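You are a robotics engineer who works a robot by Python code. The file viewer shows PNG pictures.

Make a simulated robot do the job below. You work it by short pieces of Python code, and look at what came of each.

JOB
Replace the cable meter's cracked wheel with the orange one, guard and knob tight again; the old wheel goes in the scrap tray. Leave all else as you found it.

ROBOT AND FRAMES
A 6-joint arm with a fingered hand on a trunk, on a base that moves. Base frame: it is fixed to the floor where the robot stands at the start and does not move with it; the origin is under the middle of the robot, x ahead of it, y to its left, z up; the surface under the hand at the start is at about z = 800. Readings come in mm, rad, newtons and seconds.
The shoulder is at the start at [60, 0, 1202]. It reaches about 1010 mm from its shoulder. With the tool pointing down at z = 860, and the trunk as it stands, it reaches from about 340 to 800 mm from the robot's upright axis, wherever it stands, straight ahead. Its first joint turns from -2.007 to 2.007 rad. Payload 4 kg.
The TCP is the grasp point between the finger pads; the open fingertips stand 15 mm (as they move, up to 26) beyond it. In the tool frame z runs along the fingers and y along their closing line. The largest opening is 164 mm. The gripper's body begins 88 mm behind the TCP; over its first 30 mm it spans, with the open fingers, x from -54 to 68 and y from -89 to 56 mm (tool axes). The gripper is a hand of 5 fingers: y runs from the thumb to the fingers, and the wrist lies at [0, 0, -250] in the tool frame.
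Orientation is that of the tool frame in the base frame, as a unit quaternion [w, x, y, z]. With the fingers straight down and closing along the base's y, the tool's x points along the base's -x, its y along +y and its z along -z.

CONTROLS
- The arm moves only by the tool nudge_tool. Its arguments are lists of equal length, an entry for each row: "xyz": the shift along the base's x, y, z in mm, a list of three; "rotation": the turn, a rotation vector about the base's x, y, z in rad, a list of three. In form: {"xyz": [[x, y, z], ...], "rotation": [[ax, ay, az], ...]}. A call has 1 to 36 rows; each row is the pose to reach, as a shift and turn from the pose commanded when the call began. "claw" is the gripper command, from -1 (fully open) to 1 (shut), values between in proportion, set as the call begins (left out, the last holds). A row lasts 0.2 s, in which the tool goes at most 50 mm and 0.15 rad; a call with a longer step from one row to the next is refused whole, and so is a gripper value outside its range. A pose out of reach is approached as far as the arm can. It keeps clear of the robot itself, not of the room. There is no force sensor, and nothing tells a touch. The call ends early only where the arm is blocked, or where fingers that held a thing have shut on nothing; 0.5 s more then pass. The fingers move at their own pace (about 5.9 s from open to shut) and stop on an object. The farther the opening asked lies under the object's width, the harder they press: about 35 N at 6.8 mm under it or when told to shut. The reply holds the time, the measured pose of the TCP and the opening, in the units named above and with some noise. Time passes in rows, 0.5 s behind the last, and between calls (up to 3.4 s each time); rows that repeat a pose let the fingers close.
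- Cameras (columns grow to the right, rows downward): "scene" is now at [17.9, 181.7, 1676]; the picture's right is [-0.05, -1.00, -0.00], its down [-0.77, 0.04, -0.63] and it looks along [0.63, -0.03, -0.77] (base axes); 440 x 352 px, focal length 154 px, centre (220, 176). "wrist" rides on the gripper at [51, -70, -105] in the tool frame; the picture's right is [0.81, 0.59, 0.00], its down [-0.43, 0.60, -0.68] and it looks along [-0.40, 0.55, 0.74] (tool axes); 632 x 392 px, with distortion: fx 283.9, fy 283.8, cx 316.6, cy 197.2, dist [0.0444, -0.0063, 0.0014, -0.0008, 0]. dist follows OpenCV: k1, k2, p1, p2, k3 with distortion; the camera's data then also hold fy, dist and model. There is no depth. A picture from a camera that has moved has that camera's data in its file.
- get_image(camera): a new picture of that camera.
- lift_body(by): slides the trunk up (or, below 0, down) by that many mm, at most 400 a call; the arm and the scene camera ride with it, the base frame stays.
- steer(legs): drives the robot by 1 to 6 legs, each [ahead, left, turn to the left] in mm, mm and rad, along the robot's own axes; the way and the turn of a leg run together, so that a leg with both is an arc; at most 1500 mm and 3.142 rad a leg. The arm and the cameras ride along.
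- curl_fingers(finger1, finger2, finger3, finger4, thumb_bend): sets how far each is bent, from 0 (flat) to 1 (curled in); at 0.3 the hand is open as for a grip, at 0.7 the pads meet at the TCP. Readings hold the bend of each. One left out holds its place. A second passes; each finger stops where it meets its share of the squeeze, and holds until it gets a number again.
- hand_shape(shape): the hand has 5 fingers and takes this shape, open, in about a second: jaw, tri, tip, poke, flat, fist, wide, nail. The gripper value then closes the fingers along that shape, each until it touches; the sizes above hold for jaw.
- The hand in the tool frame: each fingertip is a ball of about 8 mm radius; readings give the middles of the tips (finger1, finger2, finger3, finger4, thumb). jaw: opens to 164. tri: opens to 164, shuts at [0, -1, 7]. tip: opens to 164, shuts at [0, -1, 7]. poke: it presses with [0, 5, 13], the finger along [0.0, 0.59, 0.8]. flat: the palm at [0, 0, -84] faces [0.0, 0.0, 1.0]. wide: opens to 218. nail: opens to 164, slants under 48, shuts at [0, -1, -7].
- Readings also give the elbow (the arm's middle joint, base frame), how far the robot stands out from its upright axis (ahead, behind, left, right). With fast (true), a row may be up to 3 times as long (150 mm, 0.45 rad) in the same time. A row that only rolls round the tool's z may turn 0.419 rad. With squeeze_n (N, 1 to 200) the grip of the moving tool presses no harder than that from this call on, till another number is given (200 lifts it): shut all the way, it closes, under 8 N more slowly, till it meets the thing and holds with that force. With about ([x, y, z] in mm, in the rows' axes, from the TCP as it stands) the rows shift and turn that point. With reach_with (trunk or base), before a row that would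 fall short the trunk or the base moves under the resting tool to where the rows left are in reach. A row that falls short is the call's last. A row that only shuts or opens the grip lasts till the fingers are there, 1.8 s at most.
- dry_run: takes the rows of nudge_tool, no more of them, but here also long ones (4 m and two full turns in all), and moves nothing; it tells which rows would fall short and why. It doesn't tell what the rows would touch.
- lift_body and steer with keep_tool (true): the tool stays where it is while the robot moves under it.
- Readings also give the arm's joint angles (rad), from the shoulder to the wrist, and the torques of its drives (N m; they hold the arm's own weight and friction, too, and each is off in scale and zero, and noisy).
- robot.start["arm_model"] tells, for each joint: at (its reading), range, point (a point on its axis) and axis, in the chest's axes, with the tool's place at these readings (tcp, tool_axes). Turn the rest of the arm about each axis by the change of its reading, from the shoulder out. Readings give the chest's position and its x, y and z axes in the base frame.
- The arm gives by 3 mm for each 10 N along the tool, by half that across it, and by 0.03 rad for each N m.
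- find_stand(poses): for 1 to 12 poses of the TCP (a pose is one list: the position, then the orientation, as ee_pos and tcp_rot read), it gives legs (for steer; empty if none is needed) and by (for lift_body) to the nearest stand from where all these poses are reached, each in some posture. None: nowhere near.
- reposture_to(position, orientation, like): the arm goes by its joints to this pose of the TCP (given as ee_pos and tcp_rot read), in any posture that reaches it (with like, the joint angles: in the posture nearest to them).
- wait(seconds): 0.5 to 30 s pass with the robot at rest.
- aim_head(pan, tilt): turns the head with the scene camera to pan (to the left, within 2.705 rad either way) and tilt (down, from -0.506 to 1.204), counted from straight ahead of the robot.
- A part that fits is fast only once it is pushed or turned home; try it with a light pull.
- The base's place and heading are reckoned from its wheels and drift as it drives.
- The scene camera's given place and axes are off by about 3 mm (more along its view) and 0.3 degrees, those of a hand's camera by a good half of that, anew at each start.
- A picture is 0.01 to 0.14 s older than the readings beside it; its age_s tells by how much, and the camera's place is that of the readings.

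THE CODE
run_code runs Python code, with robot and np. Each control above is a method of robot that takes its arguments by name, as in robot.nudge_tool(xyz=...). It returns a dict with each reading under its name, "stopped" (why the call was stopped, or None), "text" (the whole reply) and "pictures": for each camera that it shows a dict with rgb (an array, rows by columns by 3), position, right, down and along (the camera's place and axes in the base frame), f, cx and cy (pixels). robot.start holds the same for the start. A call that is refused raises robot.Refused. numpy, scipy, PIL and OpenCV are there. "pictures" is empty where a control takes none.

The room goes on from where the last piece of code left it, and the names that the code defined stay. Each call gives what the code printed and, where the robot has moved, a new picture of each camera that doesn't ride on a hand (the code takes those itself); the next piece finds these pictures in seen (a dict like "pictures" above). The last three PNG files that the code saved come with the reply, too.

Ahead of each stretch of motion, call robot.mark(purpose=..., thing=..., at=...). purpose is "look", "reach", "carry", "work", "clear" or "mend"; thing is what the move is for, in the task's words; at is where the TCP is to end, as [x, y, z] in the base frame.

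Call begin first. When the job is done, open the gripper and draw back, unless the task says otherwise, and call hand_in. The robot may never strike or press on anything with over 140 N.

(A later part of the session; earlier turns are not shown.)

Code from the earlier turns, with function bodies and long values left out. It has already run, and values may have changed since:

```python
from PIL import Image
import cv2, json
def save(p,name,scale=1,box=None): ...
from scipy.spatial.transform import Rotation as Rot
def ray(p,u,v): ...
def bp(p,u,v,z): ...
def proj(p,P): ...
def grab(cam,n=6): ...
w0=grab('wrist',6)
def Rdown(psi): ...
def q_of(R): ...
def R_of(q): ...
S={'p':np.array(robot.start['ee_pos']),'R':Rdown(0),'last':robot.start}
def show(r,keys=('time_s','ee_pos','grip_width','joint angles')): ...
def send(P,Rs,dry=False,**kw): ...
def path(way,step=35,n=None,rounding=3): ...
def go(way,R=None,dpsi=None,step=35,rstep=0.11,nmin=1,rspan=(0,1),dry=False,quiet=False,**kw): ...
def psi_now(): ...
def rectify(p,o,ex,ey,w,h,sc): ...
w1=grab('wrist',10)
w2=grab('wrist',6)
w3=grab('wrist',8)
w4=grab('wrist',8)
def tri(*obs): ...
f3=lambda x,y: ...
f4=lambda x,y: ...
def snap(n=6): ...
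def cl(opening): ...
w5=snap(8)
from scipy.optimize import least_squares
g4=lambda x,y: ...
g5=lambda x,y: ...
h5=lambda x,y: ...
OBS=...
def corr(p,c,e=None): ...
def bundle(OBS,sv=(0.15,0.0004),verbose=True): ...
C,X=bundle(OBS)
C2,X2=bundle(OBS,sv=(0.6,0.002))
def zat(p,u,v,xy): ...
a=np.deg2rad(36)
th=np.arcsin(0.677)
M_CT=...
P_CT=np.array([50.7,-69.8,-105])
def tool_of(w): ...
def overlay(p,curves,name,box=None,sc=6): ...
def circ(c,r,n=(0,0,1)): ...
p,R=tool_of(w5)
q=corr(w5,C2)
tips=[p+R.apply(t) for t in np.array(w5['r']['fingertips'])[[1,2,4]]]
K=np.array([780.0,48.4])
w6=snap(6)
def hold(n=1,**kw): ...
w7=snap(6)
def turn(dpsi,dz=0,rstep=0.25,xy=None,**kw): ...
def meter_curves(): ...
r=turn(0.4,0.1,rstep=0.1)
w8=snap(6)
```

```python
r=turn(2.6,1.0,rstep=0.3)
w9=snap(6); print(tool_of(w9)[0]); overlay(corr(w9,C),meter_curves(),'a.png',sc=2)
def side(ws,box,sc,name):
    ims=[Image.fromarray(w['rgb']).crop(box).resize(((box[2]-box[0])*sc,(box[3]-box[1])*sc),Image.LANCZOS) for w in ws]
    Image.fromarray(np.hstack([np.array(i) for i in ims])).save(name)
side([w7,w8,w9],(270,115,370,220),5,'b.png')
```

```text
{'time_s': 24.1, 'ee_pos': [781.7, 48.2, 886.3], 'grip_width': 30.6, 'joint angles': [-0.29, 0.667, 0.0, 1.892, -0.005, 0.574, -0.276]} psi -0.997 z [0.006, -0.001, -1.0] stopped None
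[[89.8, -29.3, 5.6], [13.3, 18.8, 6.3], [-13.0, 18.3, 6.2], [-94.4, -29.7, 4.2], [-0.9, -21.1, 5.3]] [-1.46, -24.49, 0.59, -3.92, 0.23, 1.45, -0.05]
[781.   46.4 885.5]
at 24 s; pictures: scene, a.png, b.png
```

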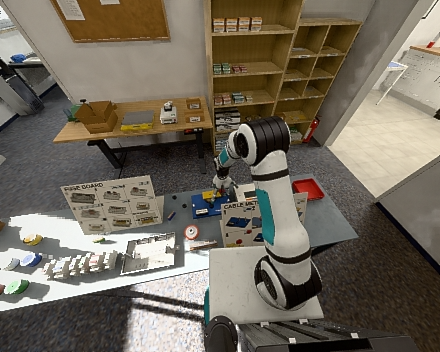

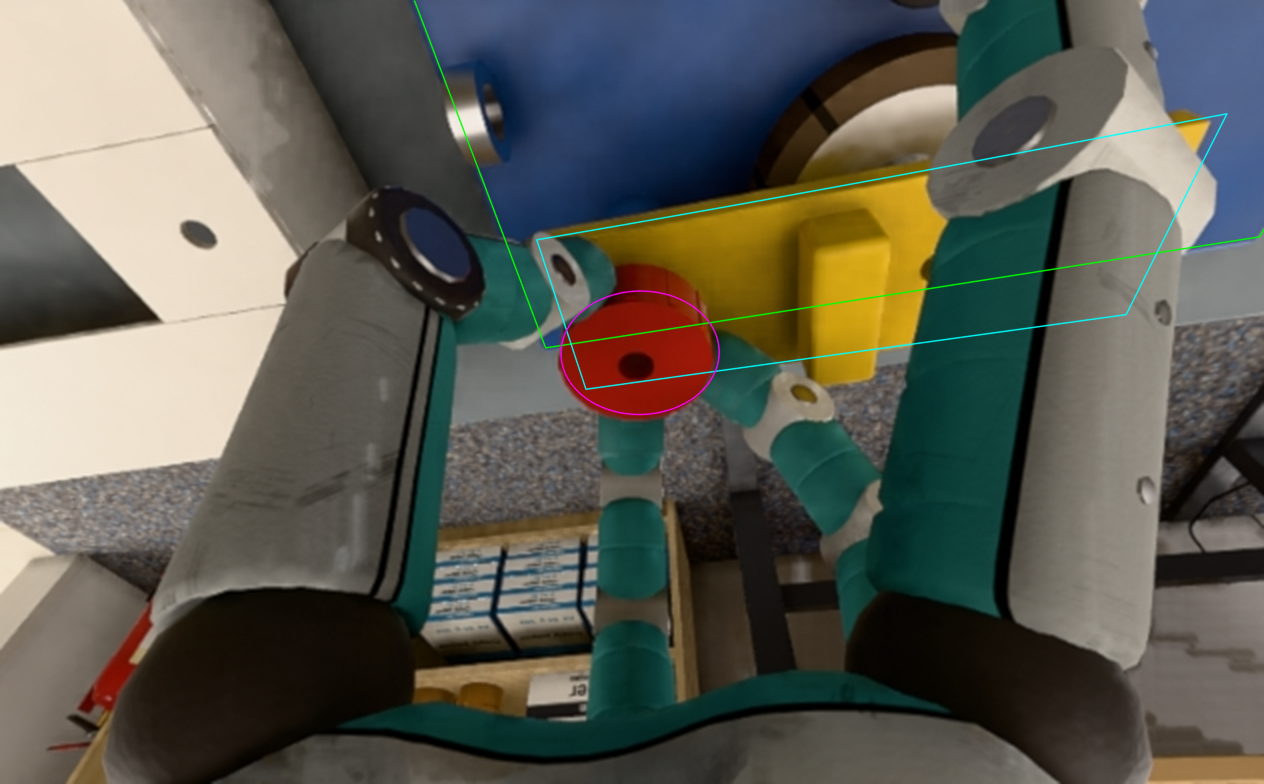

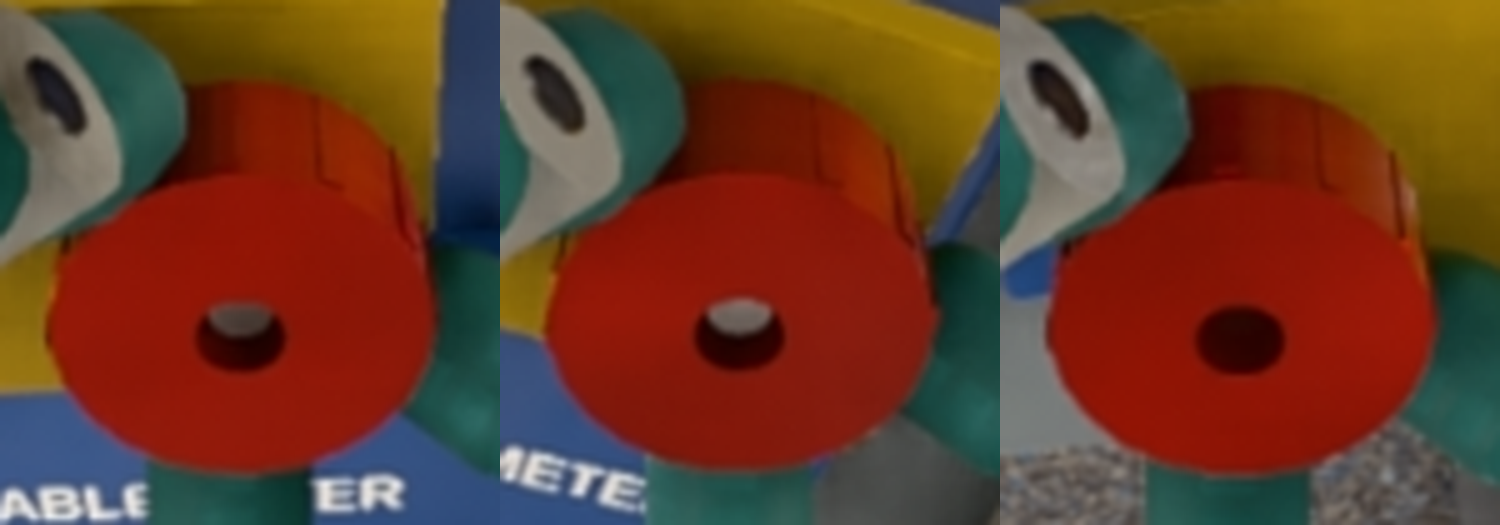

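```python
print(w9['rgb'][172:192:2,318]); print(w8['rgb'][172:192:2,318])
save(w7,'a.png',4,(20,0,420,250)); save(w9,'b.png',4,(230,0,632,210)); save(w8,'c.png',4,(0,0,430,280))
```

```text
[[134  19   4]
 [131  22   8]
 [ 82  12   2]
 [ 43   6   0]
 [ 41   6   2]
 [ 41   2   0]
 [ 43   2   0]
 [ 46   3   0]
 [ 55   0   0]
 [127  25  12]]
[[138  24  10]
 [130  52  43]
 [126 105  99]
 [108  98  92]
 [102  90  84]
 [ 42  20  17]
 [ 35   2   0]
 [ 43   2   0]
 [ 68   2   0]
 [126  26  14]]
at 24 s; pictures: a.png, b.png, c.png
```

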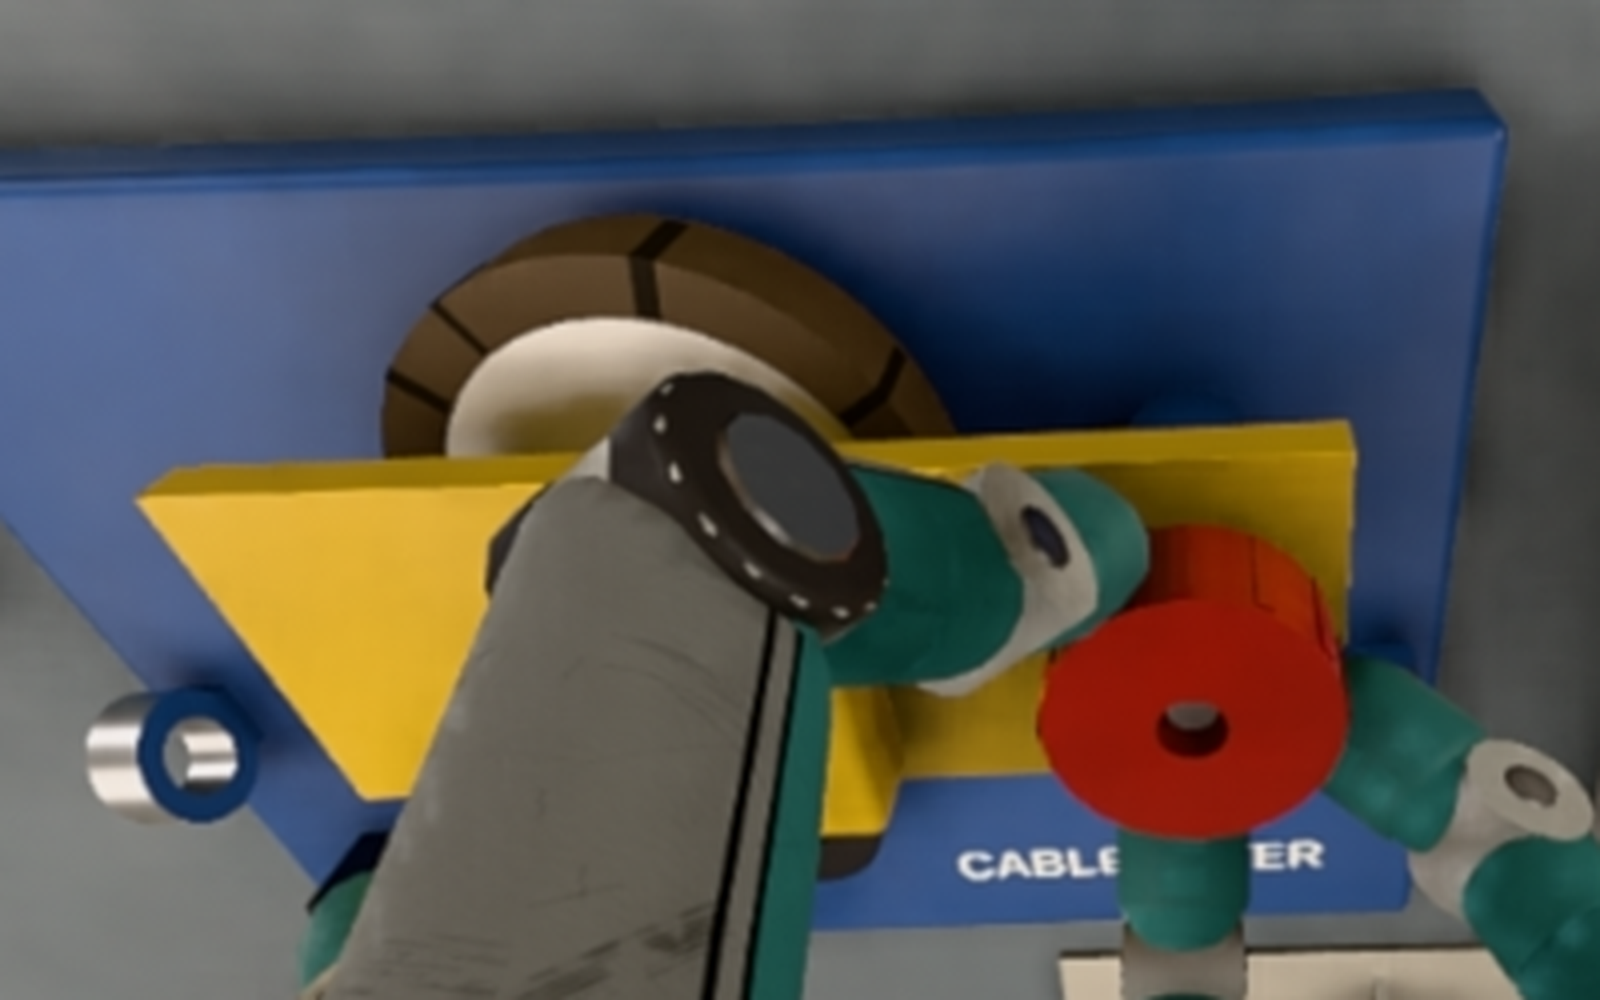

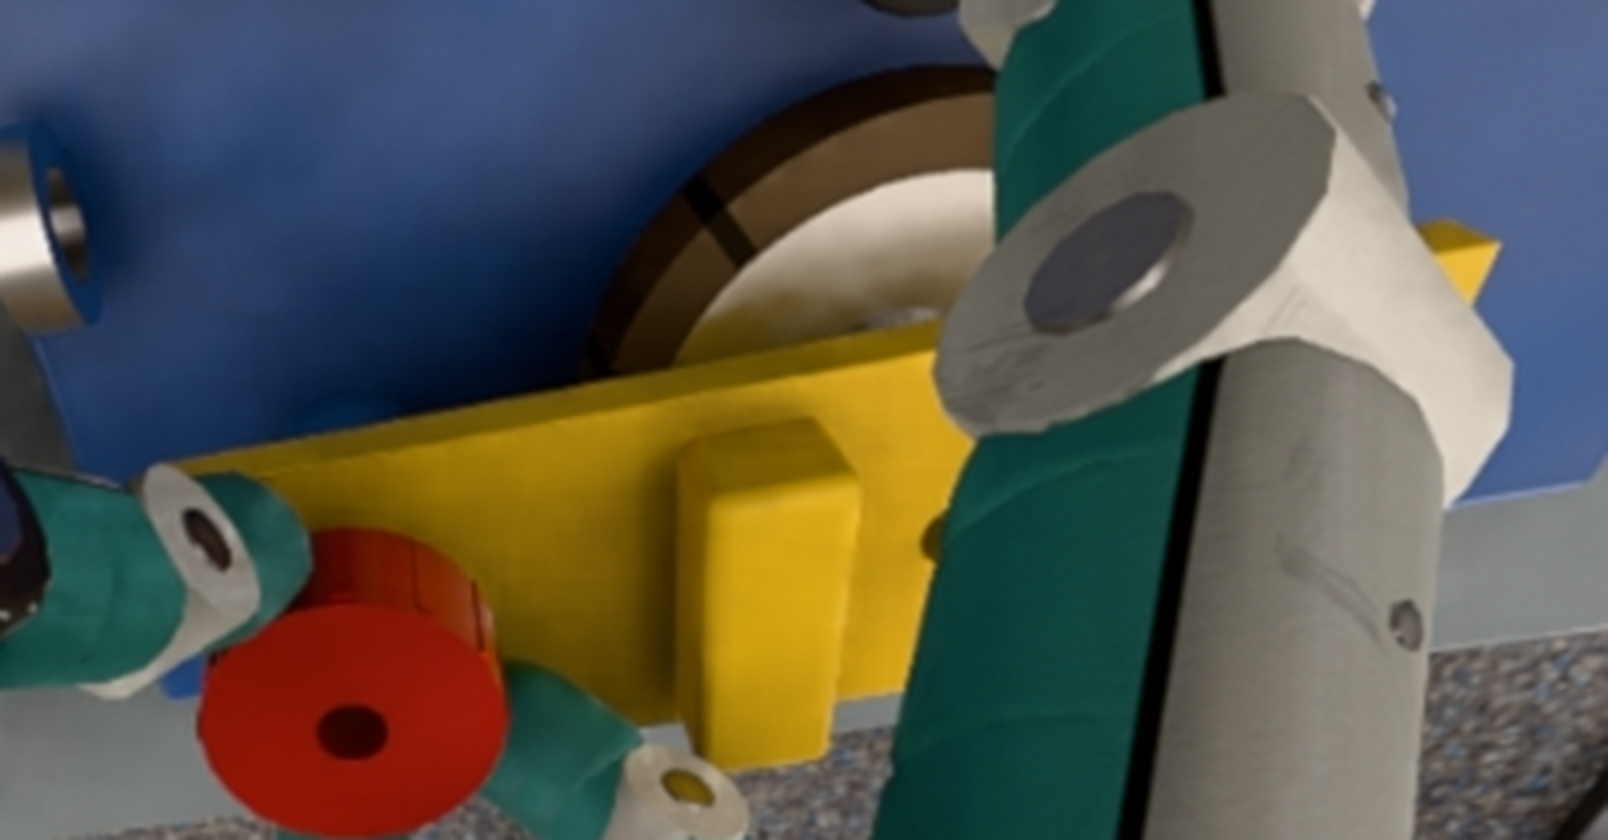

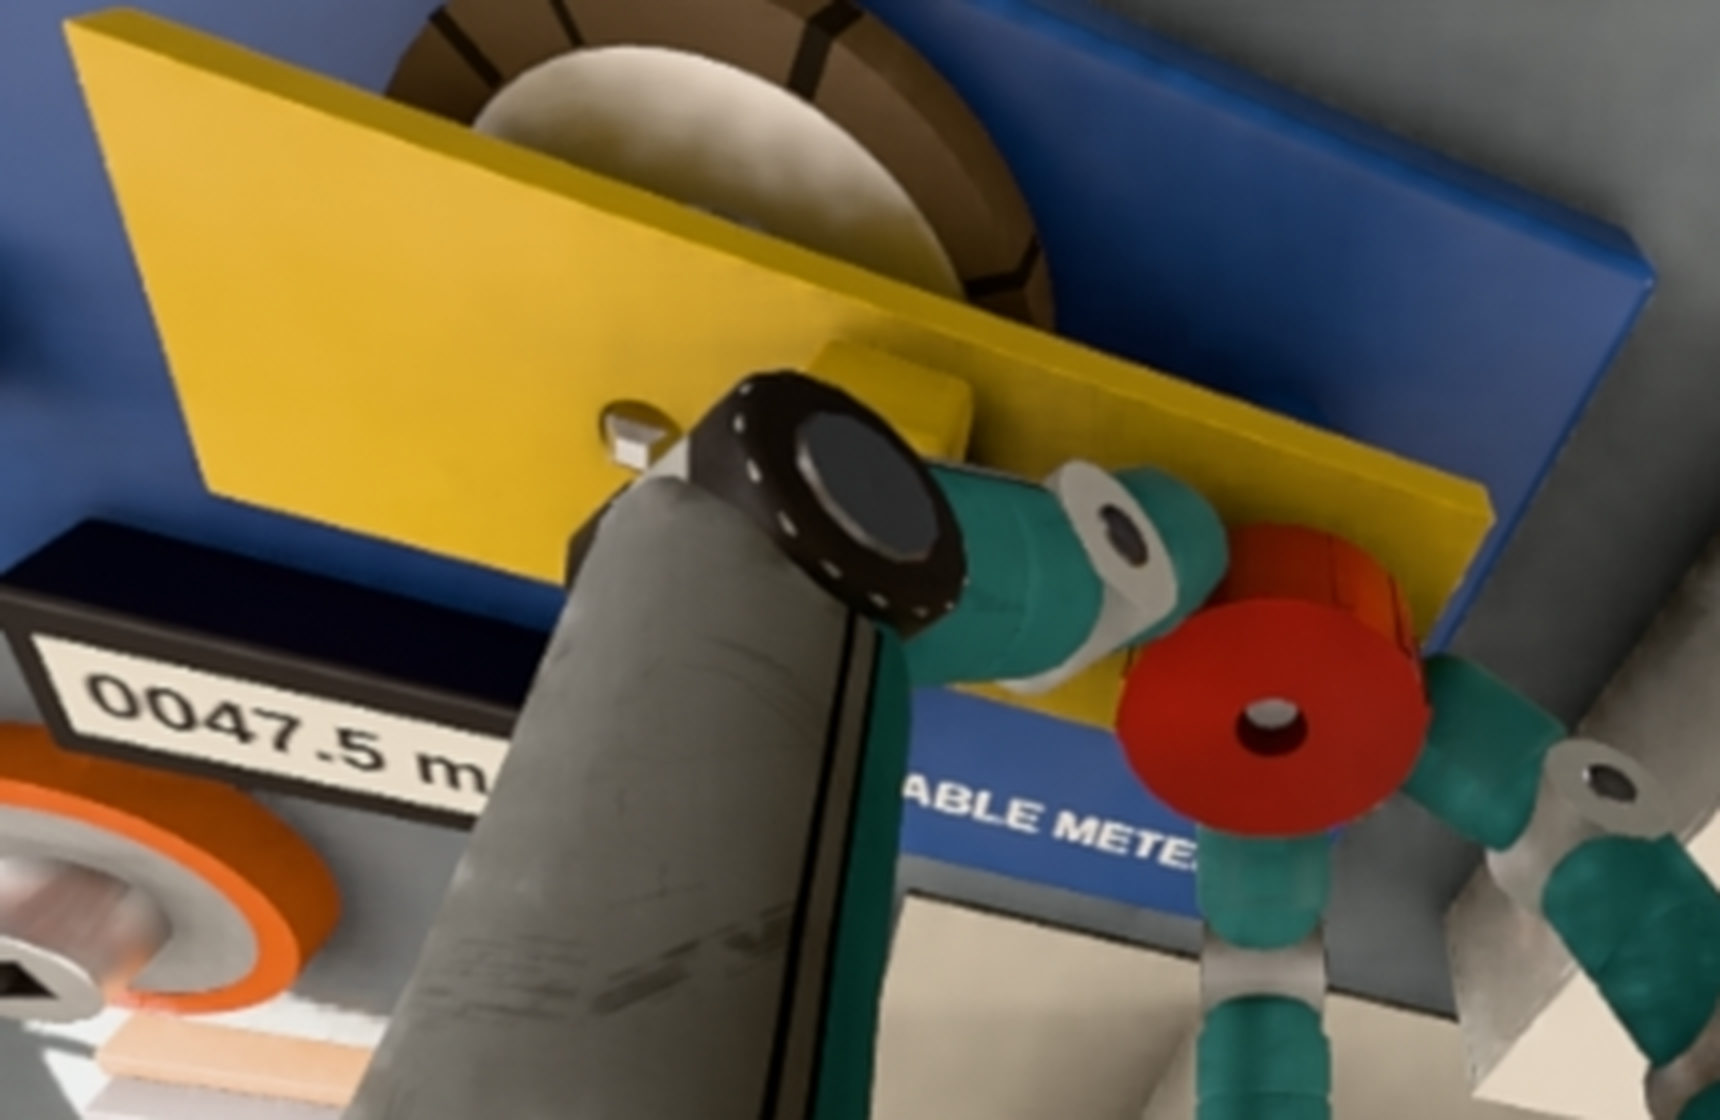

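```python
g7=lambda x,y:(w7,20+x/4,y/4); g9=lambda x,y:(w9,230+x/4,y/4); g8=lambda x,y:(w8,x/4,y/4)
OBS['gBL']+=[g7(136,500),g8(65,24)]
OBS['gBLb']=[h5(600,503),g7(178,468),g8(130,9)]
OBS['gBR']+=[g7(1357,454),g8(1494,520)]
OBS['gFL']=[f3(1047,291),g7(365,801),g8(208,490),g9(1501,245)]
OBS['pBR']+=[g7(1506,131),g8(1654,279),g9(167,700)]
OBS['pBL']+=[g9(1593,481)]
OBS['pFR']+=[g7(1408,910)]
OBS['knobtop']+=[g7(1193,729),g8(1272,727)]
OBS['chole']+=[(w9,99,117)]
OBS['hBR']+=[g9(705,772)]
OBS['ghole']+=[g8(640,432)]
OBS['footBL']=[g5(565,1275),g7(1060,958),g8(906,897)]
OBS['crackA']=[h5(1178,241),g7(640,259),g8(815,30),g4(1052,72)]
OBS['crackAi']=[h5(1184,325),g7(648,319),g8(800,91),g4(997,62)]
OBS['crackB']=[f3(609,252),g9(712,214),g4(483,258)]
OBS['crackBi']=[f3(638,281),g9(747,256)]
C,X=bundle(OBS,sv=(0.7,0.002))
```

```text
cost 57.59899656990718 c [0.7 0.5 0.4] [1.2 1.6 0.6] sd [0.5 1.5 1.5] [2.4 2.8 3. ]
knobtop [780.2  47.7 886.2] [0.4 0.4 2.2]
gFR [758.9  24.7 866.4] [0.4 0.5 2.3]
gBR [806.9  31.1 867. ] [0.5 0.5 2.3]
gBL [788.  171.3 866.6] [0.6 0.7 2.2]
pBR [829.7   9.8 816.4] [0.5 0.5 2.4]
pBL [798.  246.9 816.5] [0.9 1.1 2.4]
pFR [671.5 -12.1 814.5] [1.  0.8 2.5]
hFR [755.3  86.5 882.4] [0.4 0.4 2.2]
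hFL [753.6 102.3 882.5] [0.4 0.4 2.2]
hBR [794.4  92.  881.8] [0.5 0.4 2.2]
cBL [838.2 -34.5 848.7] [0.6 0.8 2.4]
chole [761.1 -66.  849.1] [0.6 0.9 2.3]
roller [708.  114.5 838.6] [0.7 0.5 2.4]
ghole [770.9 123.  866.2] [0.5 0.5 2.2]
gBLb [789.  170.1 860.6] [0.8 1.  2.4]
gFL [741.  164.8 866.7] [0.6 0.7 2.2]
footBL [627.1  69.  799. ] [3.3 0.7 3.7]
crackA [810.5 119.9 837.5] [0.5 0.5 2.3]
crackAi [803.6 120.4 838.1] [0.5 0.5 2.3]
crackB [741.7  94.9 836.6] [0.4 0.4 2.3]
crackBi [746.2  99.4 838.9] [0.6 0.6 2.7]
[[ 0.1  0.4 -0.3  0.6  0.8  0.5]
 [-0.1 -0.8  1.1 -3.3 -0.7 -0.6]
 [-0.6  0.1 -0.9 -0.7  0.7  2.1]
 [-0.2 -0.2 -0.6  1.   0.   1.3]
 [ 1.1  0.6  0.7  1.3 -2.  -2.6]
 [-0.3 -0.1 -0.1  0.1  1.2 -0.5]]
at 24 s; pictures: none, as the robot has not moved
```

```python
def pnp(w,obs,sv=(0.7,0.002),verbose=True):
    P=np.array([X[n] if isinstance(n,str) else n for n,u,v in obs]); uv=np.array([(u,v) for n,u,v in obs])
    f=lambda e:np.r_[((proj(corr(w,C,e),P)-uv)/0.4).ravel(),e[:3]/sv[0],e[3:]/sv[1]]
    s=least_squares(f,np.zeros(6),x_scale='jac')
    if verbose: print('pnp e',s.x[:3],s.x[3:]*1000,'res',(s.fun[:-6]*0.4))
    return corr(w,C,s.x)
def obs_of(w,skip=('knobtop',)): return [(n,u,v) for n in OBS if n not in skip for p,u,v in OBS[n] if p is w]
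def tool_true(q):
    M=np.stack([q['right'],q['down'],q['along']],1)@Rot.from_rotvec(C[3:]).as_matrix().T
    pos=q['position']-M@C[:3]; R=Rot.from_matrix(M@M_CT.T); return pos-R.apply(P_CT),R
K=X['knobtop'][:2].copy()
for w,uv in [(w7,g7(1193,729)),(w8,g8(1272,727)),(w9,g9(353,732))]:
    q=pnp(w,obs_of(w)); print(tool_true(q)[0],zat(q,uv[1],uv[2],K))
r=turn(2.5,0.5,rstep=0.3,xy=K)
w10=snap(6); print(tool_of(w10)[0]); overlay(corr(w10,C),meter_curves(),'a.png',sc=2)
side([w7,w9,w10],(270,115,370,220),5,'b.png')
```

```text
pnp e [-0.1 -0.1 -0.6] [1.  0.2 1.4] res [ 0.  -0.1  0.   0.2 -0.2 -0.2 -0.1 -0.2 -0.2  0.3 -0.2 -0.4  0.   0.3
  0.2  0.2  0.3 -0.2]
[779.9  49.4 884.7] [780.2  47.8 886.1]
pnp e [1.2 0.4 0.8] [ 1.7 -2.  -2.8] res [-0.1  0.  -0.3 -0.1 -0.1  0.2  0.4  0.4 -0.1 -0.3  0.2  0.1 -0.  -0.3
  0.6 -0.4 -0.3  0.3]
[779.1  48.6 885.1] [780.3  47.5 886.6]
pnp e [-0.3 -0.1 -0.1] [ 0.1  1.2 -0.5] res [ 0.2 -0.1 -0.3 -0.2 -0.5  0.3  0.1 -0.1  0.3 -0.1  0.1  0.1 -0.   0.1]
[780.6  46.3 885.3] [780.2  48.  887.8]
{'time_s': 26.2, 'ee_pos': [781.4, 50.3, 886.6], 'grip_width': 30.6, 'joint angles': [-0.286, 0.668, 0.0, 1.888, 0.01, 0.579, -2.787]} psi 1.499 z [0.002, 0.004, -1.0] stopped None
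[[88.4, -29.1, 5.6], [12.9, 18.5, 6.5], [-13.0, 18.3, 6.2], [-94.4, -29.7, 4.2], [0.5, -21.6, 5.6]] [3.25, -24.64, 0.63, -3.33, -0.77, 1.74, 0.02]
[781.2  48.5 886.8]
at 26 s; pictures: scene, a.png, b.png
```

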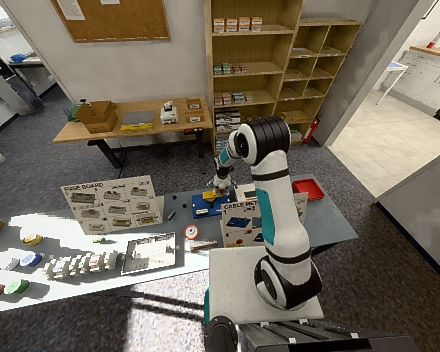

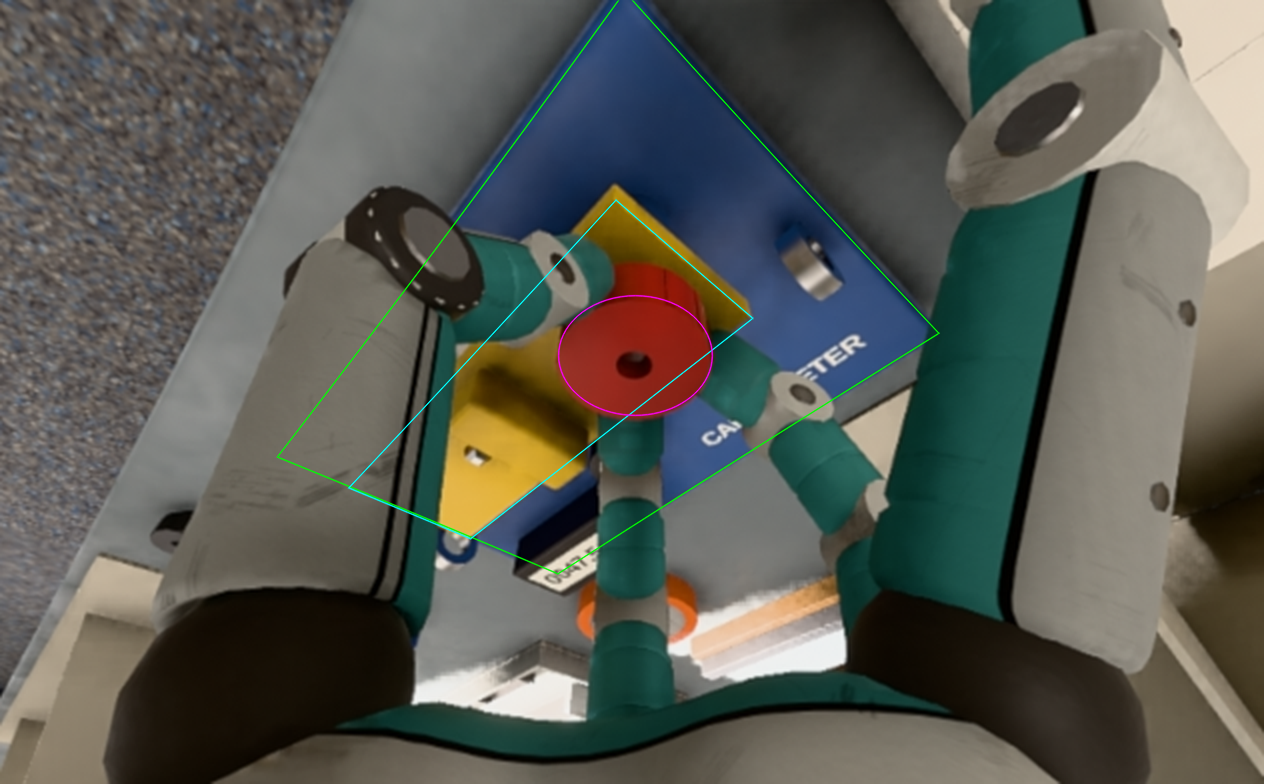

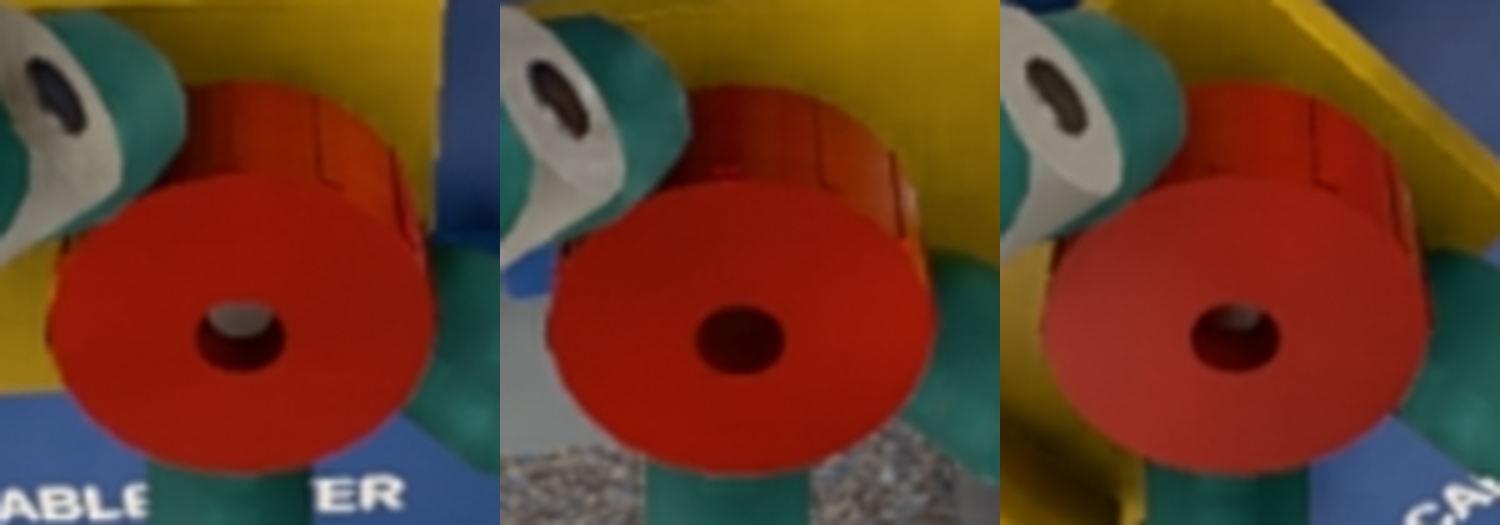

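```python
KC=np.array([780.9,48.3])
def fz(r):
    t=r['joint torques']; return ((t[1]+23.0)-(t[5]+0.12)*1.25)/0.505
def rewind(dpsi,z,opening=44):
    p=np.r_[KC,z]
    r=send([S['p'],p],[np.zeros(3)]*2,claw=cl(opening)); show(r); print(r['fingertips'],r['joint torques'])
    assert r['grip_width']>opening-3
    n=int(np.ceil(abs(dpsi)/0.40))
    r=send([p]*n,[np.array([0,0,dpsi*(i+1)/n]) for i in range(n)]); show(r); print(r['joint torques'])
    return r
r=rewind(-5.6,887.5)
w11=snap(4)
r=hold(1,claw=1,squeeze_n=20); show(r); print(r['fingertips'],r['joint torques'],fz(r))
w12=snap(4)
r=turn(5.65,1.2,rstep=0.36); print(fz(r))
w13=snap(6); print(tool_of(w13)[0]); overlay(corr(w13,C),meter_curves(),'a.png',sc=2)
side([w11,w12,w13],(270,115,370,220),5,'b.png')
```

```text
{'time_s': 27.9, 'ee_pos': [780.9, 49.4, 889.1], 'grip_width': 43.5, 'joint angles': [-0.29, 0.668, 0.0, 1.883, -0.007, 0.586, -2.77]} psi 1.500 z [0.001, -0.007, -1.0] stopped None
[[110.2, -35.4, -7.9], [16.6, 24.6, 6.9], [-17.0, 23.8, 5.8], [-110.6, -36.0, -9.6], [-0.3, -29.8, 6.7]] [0.19, -22.51, 0.72, -4.7, -0.04, 0.02, -0.03]
{'time_s': 31.2, 'ee_pos': [780.9, 49.8, 888.7], 'grip_width': 43.2, 'joint angles': [-0.286, 0.672, 0.0, 1.881, 0.009, 0.59, 2.822]} psi 2.177 z [-0.004, 0.002, -1.0] stopped None
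[0.36, -22.19, 0.6, -4.68, -0.13, 0.05, -0.03]
{'time_s': 33.3, 'ee_pos': [781.4, 48.0, 887.7], 'grip_width': 29.1, 'joint angles': [-0.286, 0.672, 0.0, 1.881, 0.007, 0.59, 2.819]} psi 2.179 z [-0.005, 0.003, -1.0] stopped None
[[96.8, -30.6, 2.0], [12.8, 17.6, 6.7], [-14.3, 18.8, 6.9], [-92.2, -30.0, 4.2], [0.5, -21.1, 5.6]] [0.07, -25.38, 0.62, -4.95, 0.01, 0.2, -0.05] -5.504950495049503
{'time_s': 37.0, 'ee_pos': [780.9, 48.2, 888.9], 'grip_width': 29.1, 'joint angles': [-0.29, 0.668, 0.0, 1.883, -0.002, 0.59, -2.82]} psi 1.548 z [-0.003, -0.003, -1.0] stopped None
[[98.0, -32.4, 1.0], [12.8, 17.6, 6.7], [-12.9, 17.7, 6.1], [-90.3, -29.0, 4.0], [0.5, -21.1, 5.6]] [0.06, -25.17, 0.59, -5.5, -0.12, 0.34, -0.1]
-5.43564356435644
[781.5  48.1 888.1]
at 37 s; pictures: scene, a.png, b.png
```

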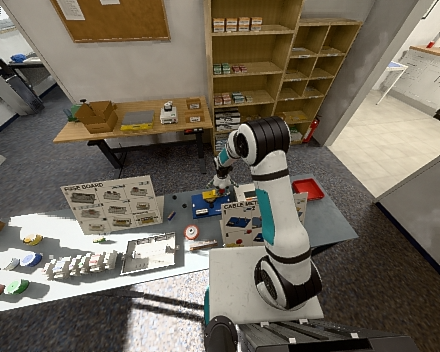

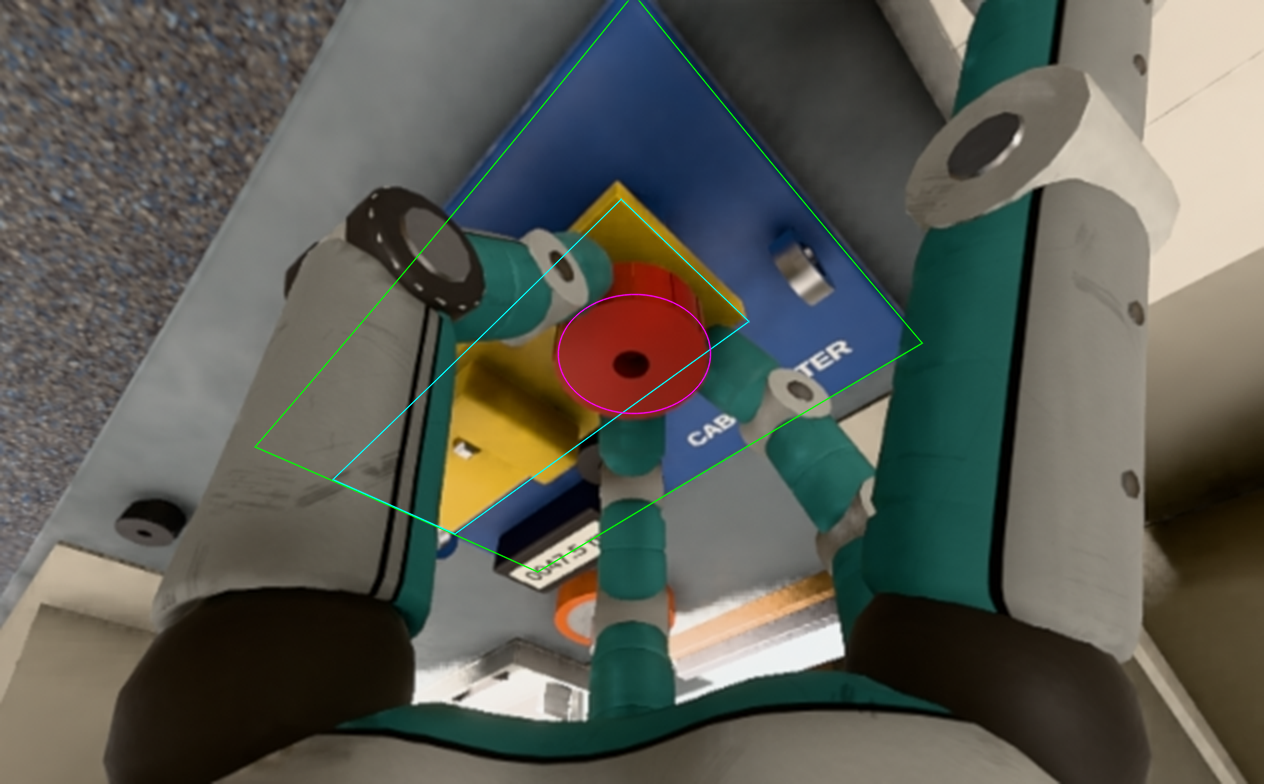

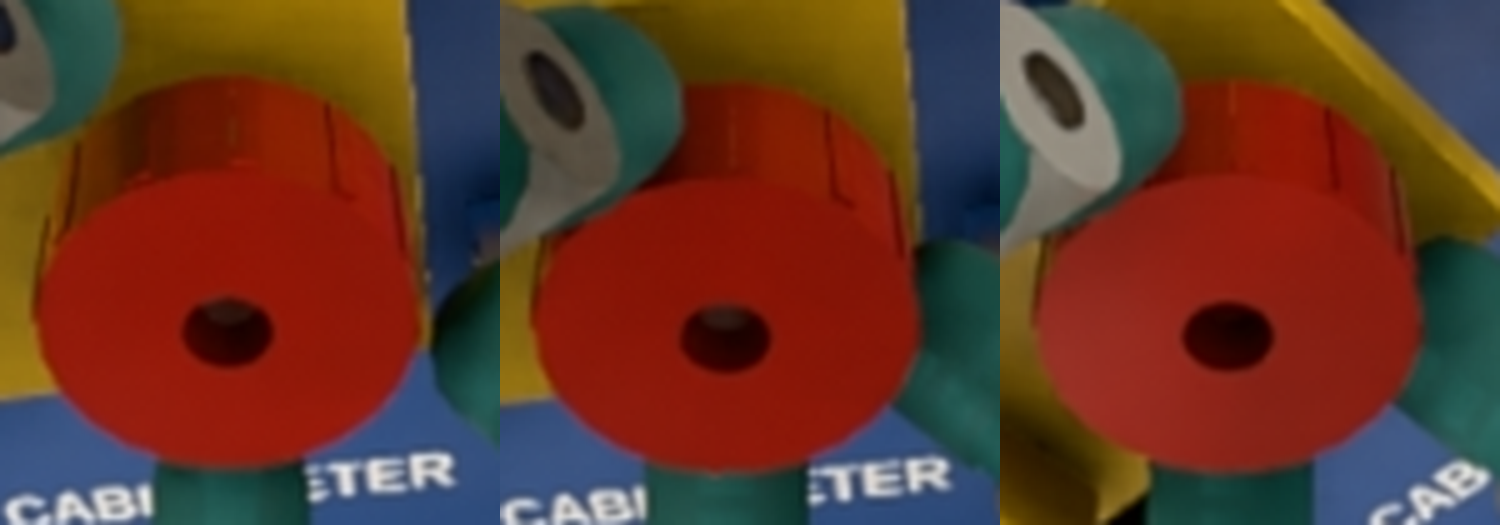

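```python
r=go([S['p']+[0,0,2]]); print(r['joint torques'],fz(r))
w14=snap(6); print(tool_of(w14)[0])
side([w13,w14],(250,80,430,260),4,'b.png')
def flow(a,b,pts,h=10):
    A=cv2.cvtColor(a['rgb'],cv2.COLOR_RGB2GRAY);B=cv2.cvtColor(b['rgb'],cv2.COLOR_RGB2GRAY)
    p=np.array(pts,np.float32).reshape(-1,1,2)
    q,st,er=cv2.calcOpticalFlowPyrLK(A,B,p,None,winSize=(2*h+1,2*h+1),maxLevel=2); return np.round((q-p)[:,0],2).tolist()
print(flow(w13,w14,[(309,93),(372,158),(402,135),(232,225),(315,182)]))
```

```text
{'time_s': 37.7, 'ee_pos': [781.9, 49.0, 889.1], 'grip_width': 28.3, 'joint angles': [-0.29, 0.665, 0.0, 1.887, -0.003, 0.59, -2.82]} psi 1.545 z [-0.001, -0.004, -1.0] stopped None
[0.05, -27.75, 0.6, -6.12, -0.07, 0.23, -0.01] -10.272277227722773
[780.6  47.4 889.6]
[[-0.1599999964237213, -0.7400000095367432], [-0.49000000953674316, -0.7300000190734863], [-0.699999988079071, -0.9100000262260437], [0.019999999552965164, -0.9200000166893005], [-0.3199999928474426, -1.159999966621399]]
at 38 s; pictures: scene, b.png
```

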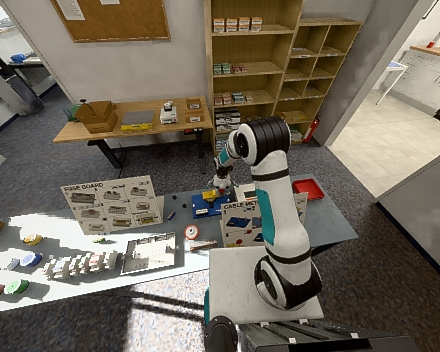

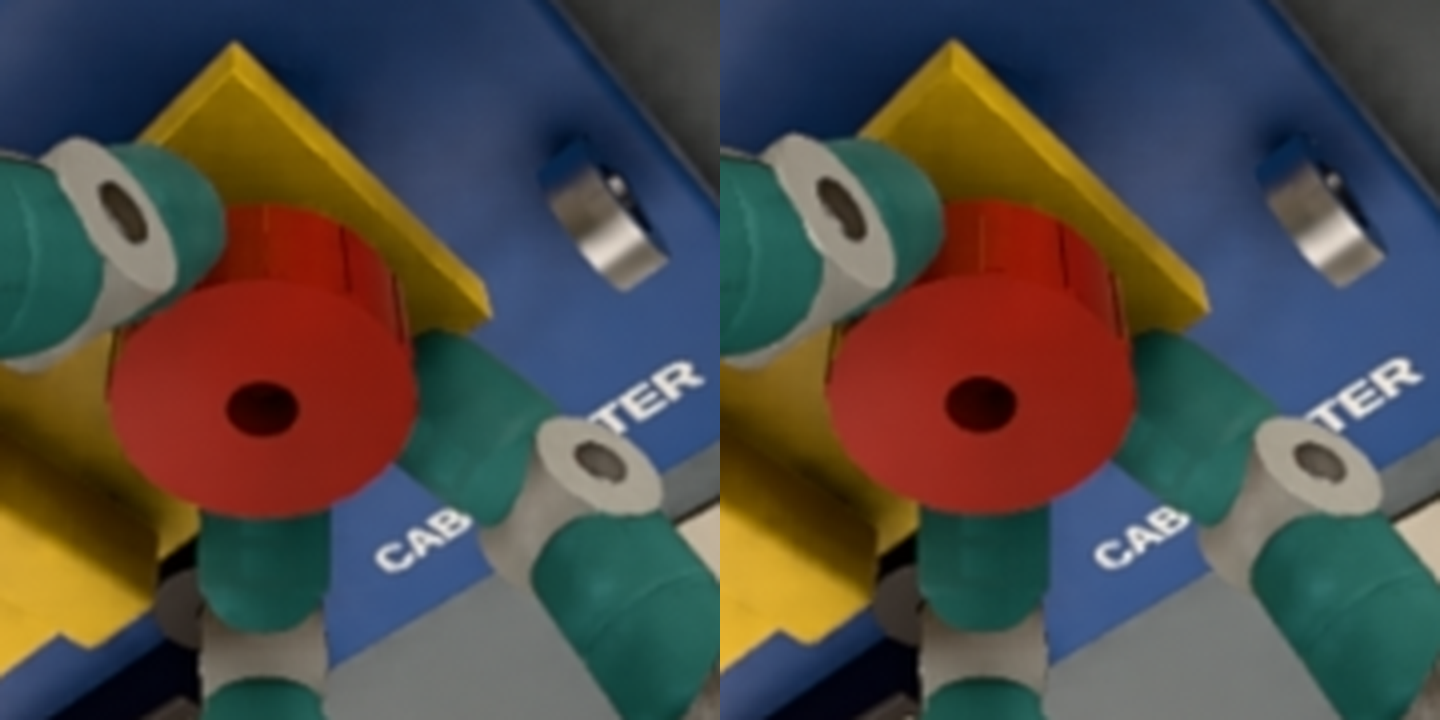

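```python
r=rewind(-5.65,888.3)
w15=snap(4)
r=hold(1,claw=1,squeeze_n=20); show(r); print(r['fingertips'],r['joint torques'],fz(r))
w16=snap(4)
r=turn(5.65,1.5,rstep=0.36); print(fz(r))
w17=snap(6); print(tool_of(w17)[0]); overlay(corr(w17,C),meter_curves(),'a.png',sc=2)
side([w15,w16,w17],(270,115,370,220),5,'b.png')
print(flow(w13,w17,[(309,93),(372,158),(402,135),(232,225),(315,182)]))
```

```text
{'time_s': 40.0, 'ee_pos': [781.6, 48.9, 888.6], 'grip_width': 43.9, 'joint angles': [-0.29, 0.668, 0.0, 1.883, -0.003, 0.59, -2.82]} psi 1.548 z [-0.001, -0.004, -1.0] stopped None
[[112.9, -36.4, -12.0], [17.3, 23.8, 6.8], [-18.1, 24.5, 5.8], [-113.0, -37.2, -11.0], [-0.8, -30.2, 6.4]] [0.32, -22.46, 0.59, -4.73, -0.08, -0.13, -0.01]
{'time_s': 43.5, 'ee_pos': [781.4, 48.4, 888.1], 'grip_width': 44.9, 'joint angles': [-0.29, 0.67, 0.0, 1.881, 0.0, 0.59, 2.826]} psi 2.181 z [0.0, 0.0, -1.0] stopped None
[0.62, -22.59, 0.69, -4.27, -0.17, 0.09, -0.01]
{'time_s': 45.0, 'ee_pos': [781.7, 48.4, 888.0], 'grip_width': 29.7, 'joint angles': [-0.29, 0.67, 0.0, 1.881, 0.0, 0.59, 2.822]} psi 2.186 z [-0.002, 0.001, -1.0] stopped None
[[105.2, -34.3, -4.9], [13.9, 18.6, 7.1], [-12.8, 17.5, 5.2], [-106.7, -34.0, -4.6], [-0.5, -22.1, 5.4]] [0.38, -22.82, 0.75, -3.85, -0.15, 0.44, 0.05] -1.0297029702970304
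{'time_s': 49.1, 'ee_pos': [780.6, 48.7, 888.9], 'grip_width': 28.9, 'joint angles': [-0.291, 0.665, 0.0, 1.885, -0.007, 0.586, -2.819]} psi 1.548 z [0.004, -0.004, -1.0] stopped None
[[88.5, -28.3, 4.6], [11.8, 18.4, 6.6], [-12.8, 17.5, 5.2], [-89.2, -29.6, 5.3], [-0.5, -22.1, 5.4]] [0.38, -24.25, 0.74, -4.52, -0.21, 0.17, 0.01]
-3.1930693069306932
[781.6  48.3 890.3]
[[0.44999998807907104, -0.23999999463558197], [-0.6299999952316284, -0.8600000143051147], [-0.5, -0.05000000074505806], [0.3799999952316284, -0.8600000143051147], [0.019999999552965164, 0.3700000047683716]]
at 49 s; pictures: scene, a.png, b.png
```

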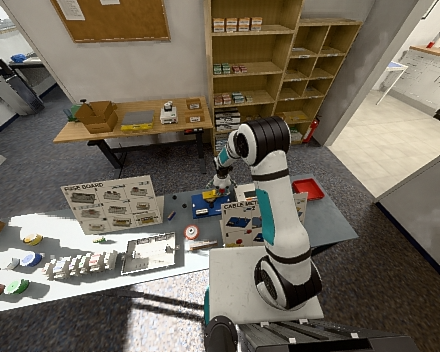

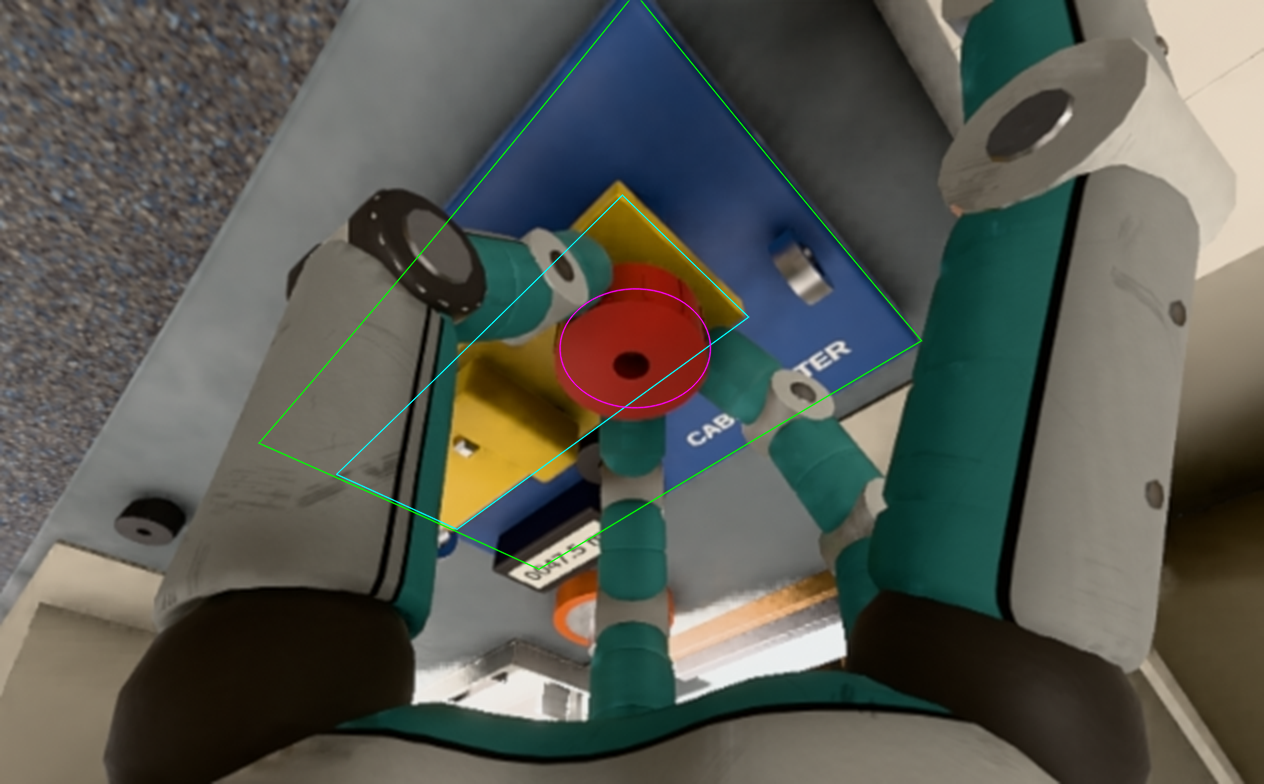

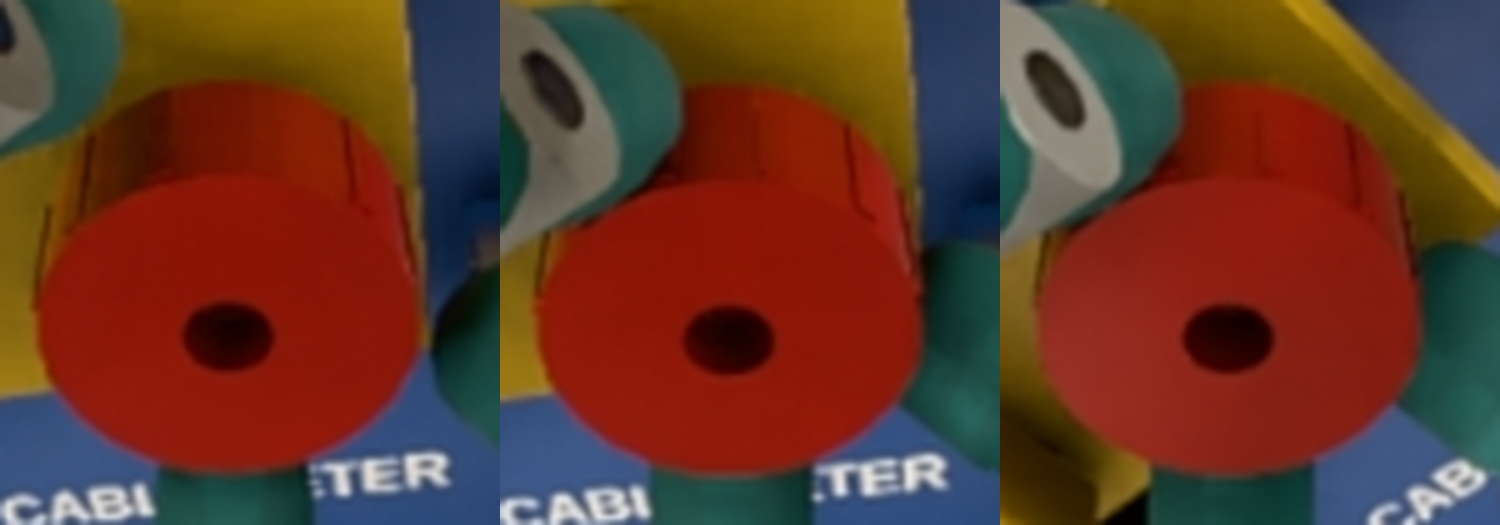

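```python
r=go([S['p']+[0,0,2.5]]); print(r['joint torques'],fz(r))
w18=snap(6); print(tool_of(w18)[0])
print(np.round(flow(w17,w18,[(309,93),(372,158),(402,135),(232,225),(315,182)]),1))
```

```text
{'time_s': 49.8, 'ee_pos': [781.0, 48.2, 890.5], 'grip_width': 28.8, 'joint angles': [-0.291, 0.66, 0.0, 1.892, -0.007, 0.585, -2.817]} psi 1.548 z [0.004, -0.004, -1.0] stopped None
[-0.03, -26.13, 0.63, -4.74, -0.07, 1.06, -0.03] -9.118811881188115
[780.5  48.2 889.6]
[[-0.5 -1.4]
 [ 0.1 -0.1]
 [-0.4 -1. ]
 [ 0.2 -1. ]
 [-0.4 -1.4]]
at 50 s; pictures: scene
```

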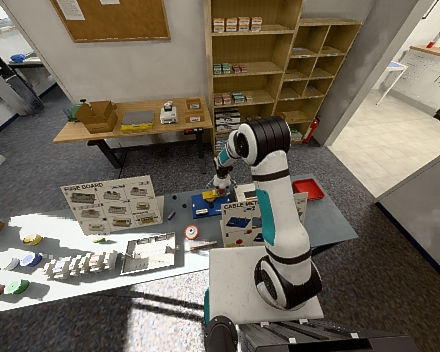

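```python
def hole_px(w,guess=(316,182),h=14):
    x0,y0=int(guess[0])-h,int(guess[1])-h
    a=w['rgb'][y0:y0+2*h,x0:x0+2*h].astype(float); red=a[...,0]-a[...,1]
    up_=cv2.resize(red,None,fx=8,fy=8,interpolation=cv2.INTER_CUBIC); top=np.percentile(red,70)
    m=(up_<top*0.66).astype(np.uint8); n,lab,st,cen=cv2.connectedComponentsWithStats(m); i=1+np.argmax(st[1:,4])
    return x0+(cen[i][0]+.5)/8,y0+(cen[i][1]+.5)/8
def knob_z(w):
    # pose from the command (hand unloaded)
    p,R=w['cmd']; q=dict(w); M=R.as_matrix()@M_CT; q['position']=p+R.apply(P_CT); q['right'],q['down'],q['along']=M.T
    u,v=hole_px(w); return zat(corr(q,C),u,v,K)[2].round(2),zat(corr(w,C),u,v,K)[2].round(2)
print([knob_z(w) for w in (w6,w11,w15)])
TURNS=5.5+5.65*2
def stroke(z):
    global TURNS
    r=rewind(-5.65,z); wa=snap(4); print('knob z',knob_z(wa))
    r=hold(1,claw=1,squeeze_n=20); print(r['grip_width'],r['joint torques'],fz(r))
    r=turn(5.65,3.0,rstep=0.38); TURNS+=5.65; print('FZ',fz(r),'turns',TURNS/2/np.pi)
    wb=snap(4); return wa,wb,fz(r)
w19,w20,f=stroke(889.5)
print(np.round(flow(w17,w20,[(309,93),(372,158),(402,135),(232,225),(315,182)]),1))
side([w19,w20],(250,80,430,260),4,'b.png')
```

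```text
[(np.float64(886.81), np.float64(887.04)), (np.float64(887.17), np.float64(887.67)), (np.float64(888.61), np.float64(887.42))]
{'time_s': 52.1, 'ee_pos': [781.0, 49.5, 889.0], 'grip_width': 45.0, 'joint angles': [-0.29, 0.667, 0.0, 1.885, -0.007, 0.588, -2.82]} psi 1.548 z [0.001, -0.004, -1.0] stopped None
[[113.6, -35.9, -11.0], [17.4, 24.6, 6.8], [-16.3, 24.0, 7.2], [-111.5, -36.3, -11.2], [-0.8, -30.8, 6.2]] [0.66, -22.31, 0.56, -4.73, -0.03, 0.0, -0.05]
{'time_s': 55.6, 'ee_pos': [781.2, 47.9, 890.3], 'grip_width': 45.0, 'joint angles': [-0.288, 0.665, 0.0, 1.885, 0.003, 0.59, 2.82]} psi 2.183 z [0.0, 0.0, -1.0] stopped None
[-0.23, -22.83, 0.6, -4.36, -0.14, -0.02, 0.0]
knob z (np.float64(889.17), np.float64(892.12))
30.8 [0.14, -23.09, 0.67, -4.7, -0.04, -0.02, -0.01] -0.42574257425742545
{'time_s': 60.8, 'ee_pos': [780.4, 47.6, 891.4], 'grip_width': 29.2, 'joint angles': [-0.286, 0.663, 0.0, 1.883, 0.009, 0.597, -2.833]} psi 1.545 z [-0.004, 0.001, -1.0] stopped None
[[89.0, -29.0, 5.5], [13.4, 17.8, 7.0], [-13.3, 18.0, 6.4], [-88.6, -29.1, 5.0], [0.3, -21.9, 5.8]] [0.88, -25.87, 0.7, -6.58, -0.37, -0.5, 0.01]
FZ -4.742574257425744 turns 3.5730284724130508
[[-0.9 -2.6]
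 [-0.6 -1.8]
 [-1.1 -3. ]
 [-0.4 -3.5]
 [-0.8 -1.6]]
at 61 s; pictures: scene, b.png
```

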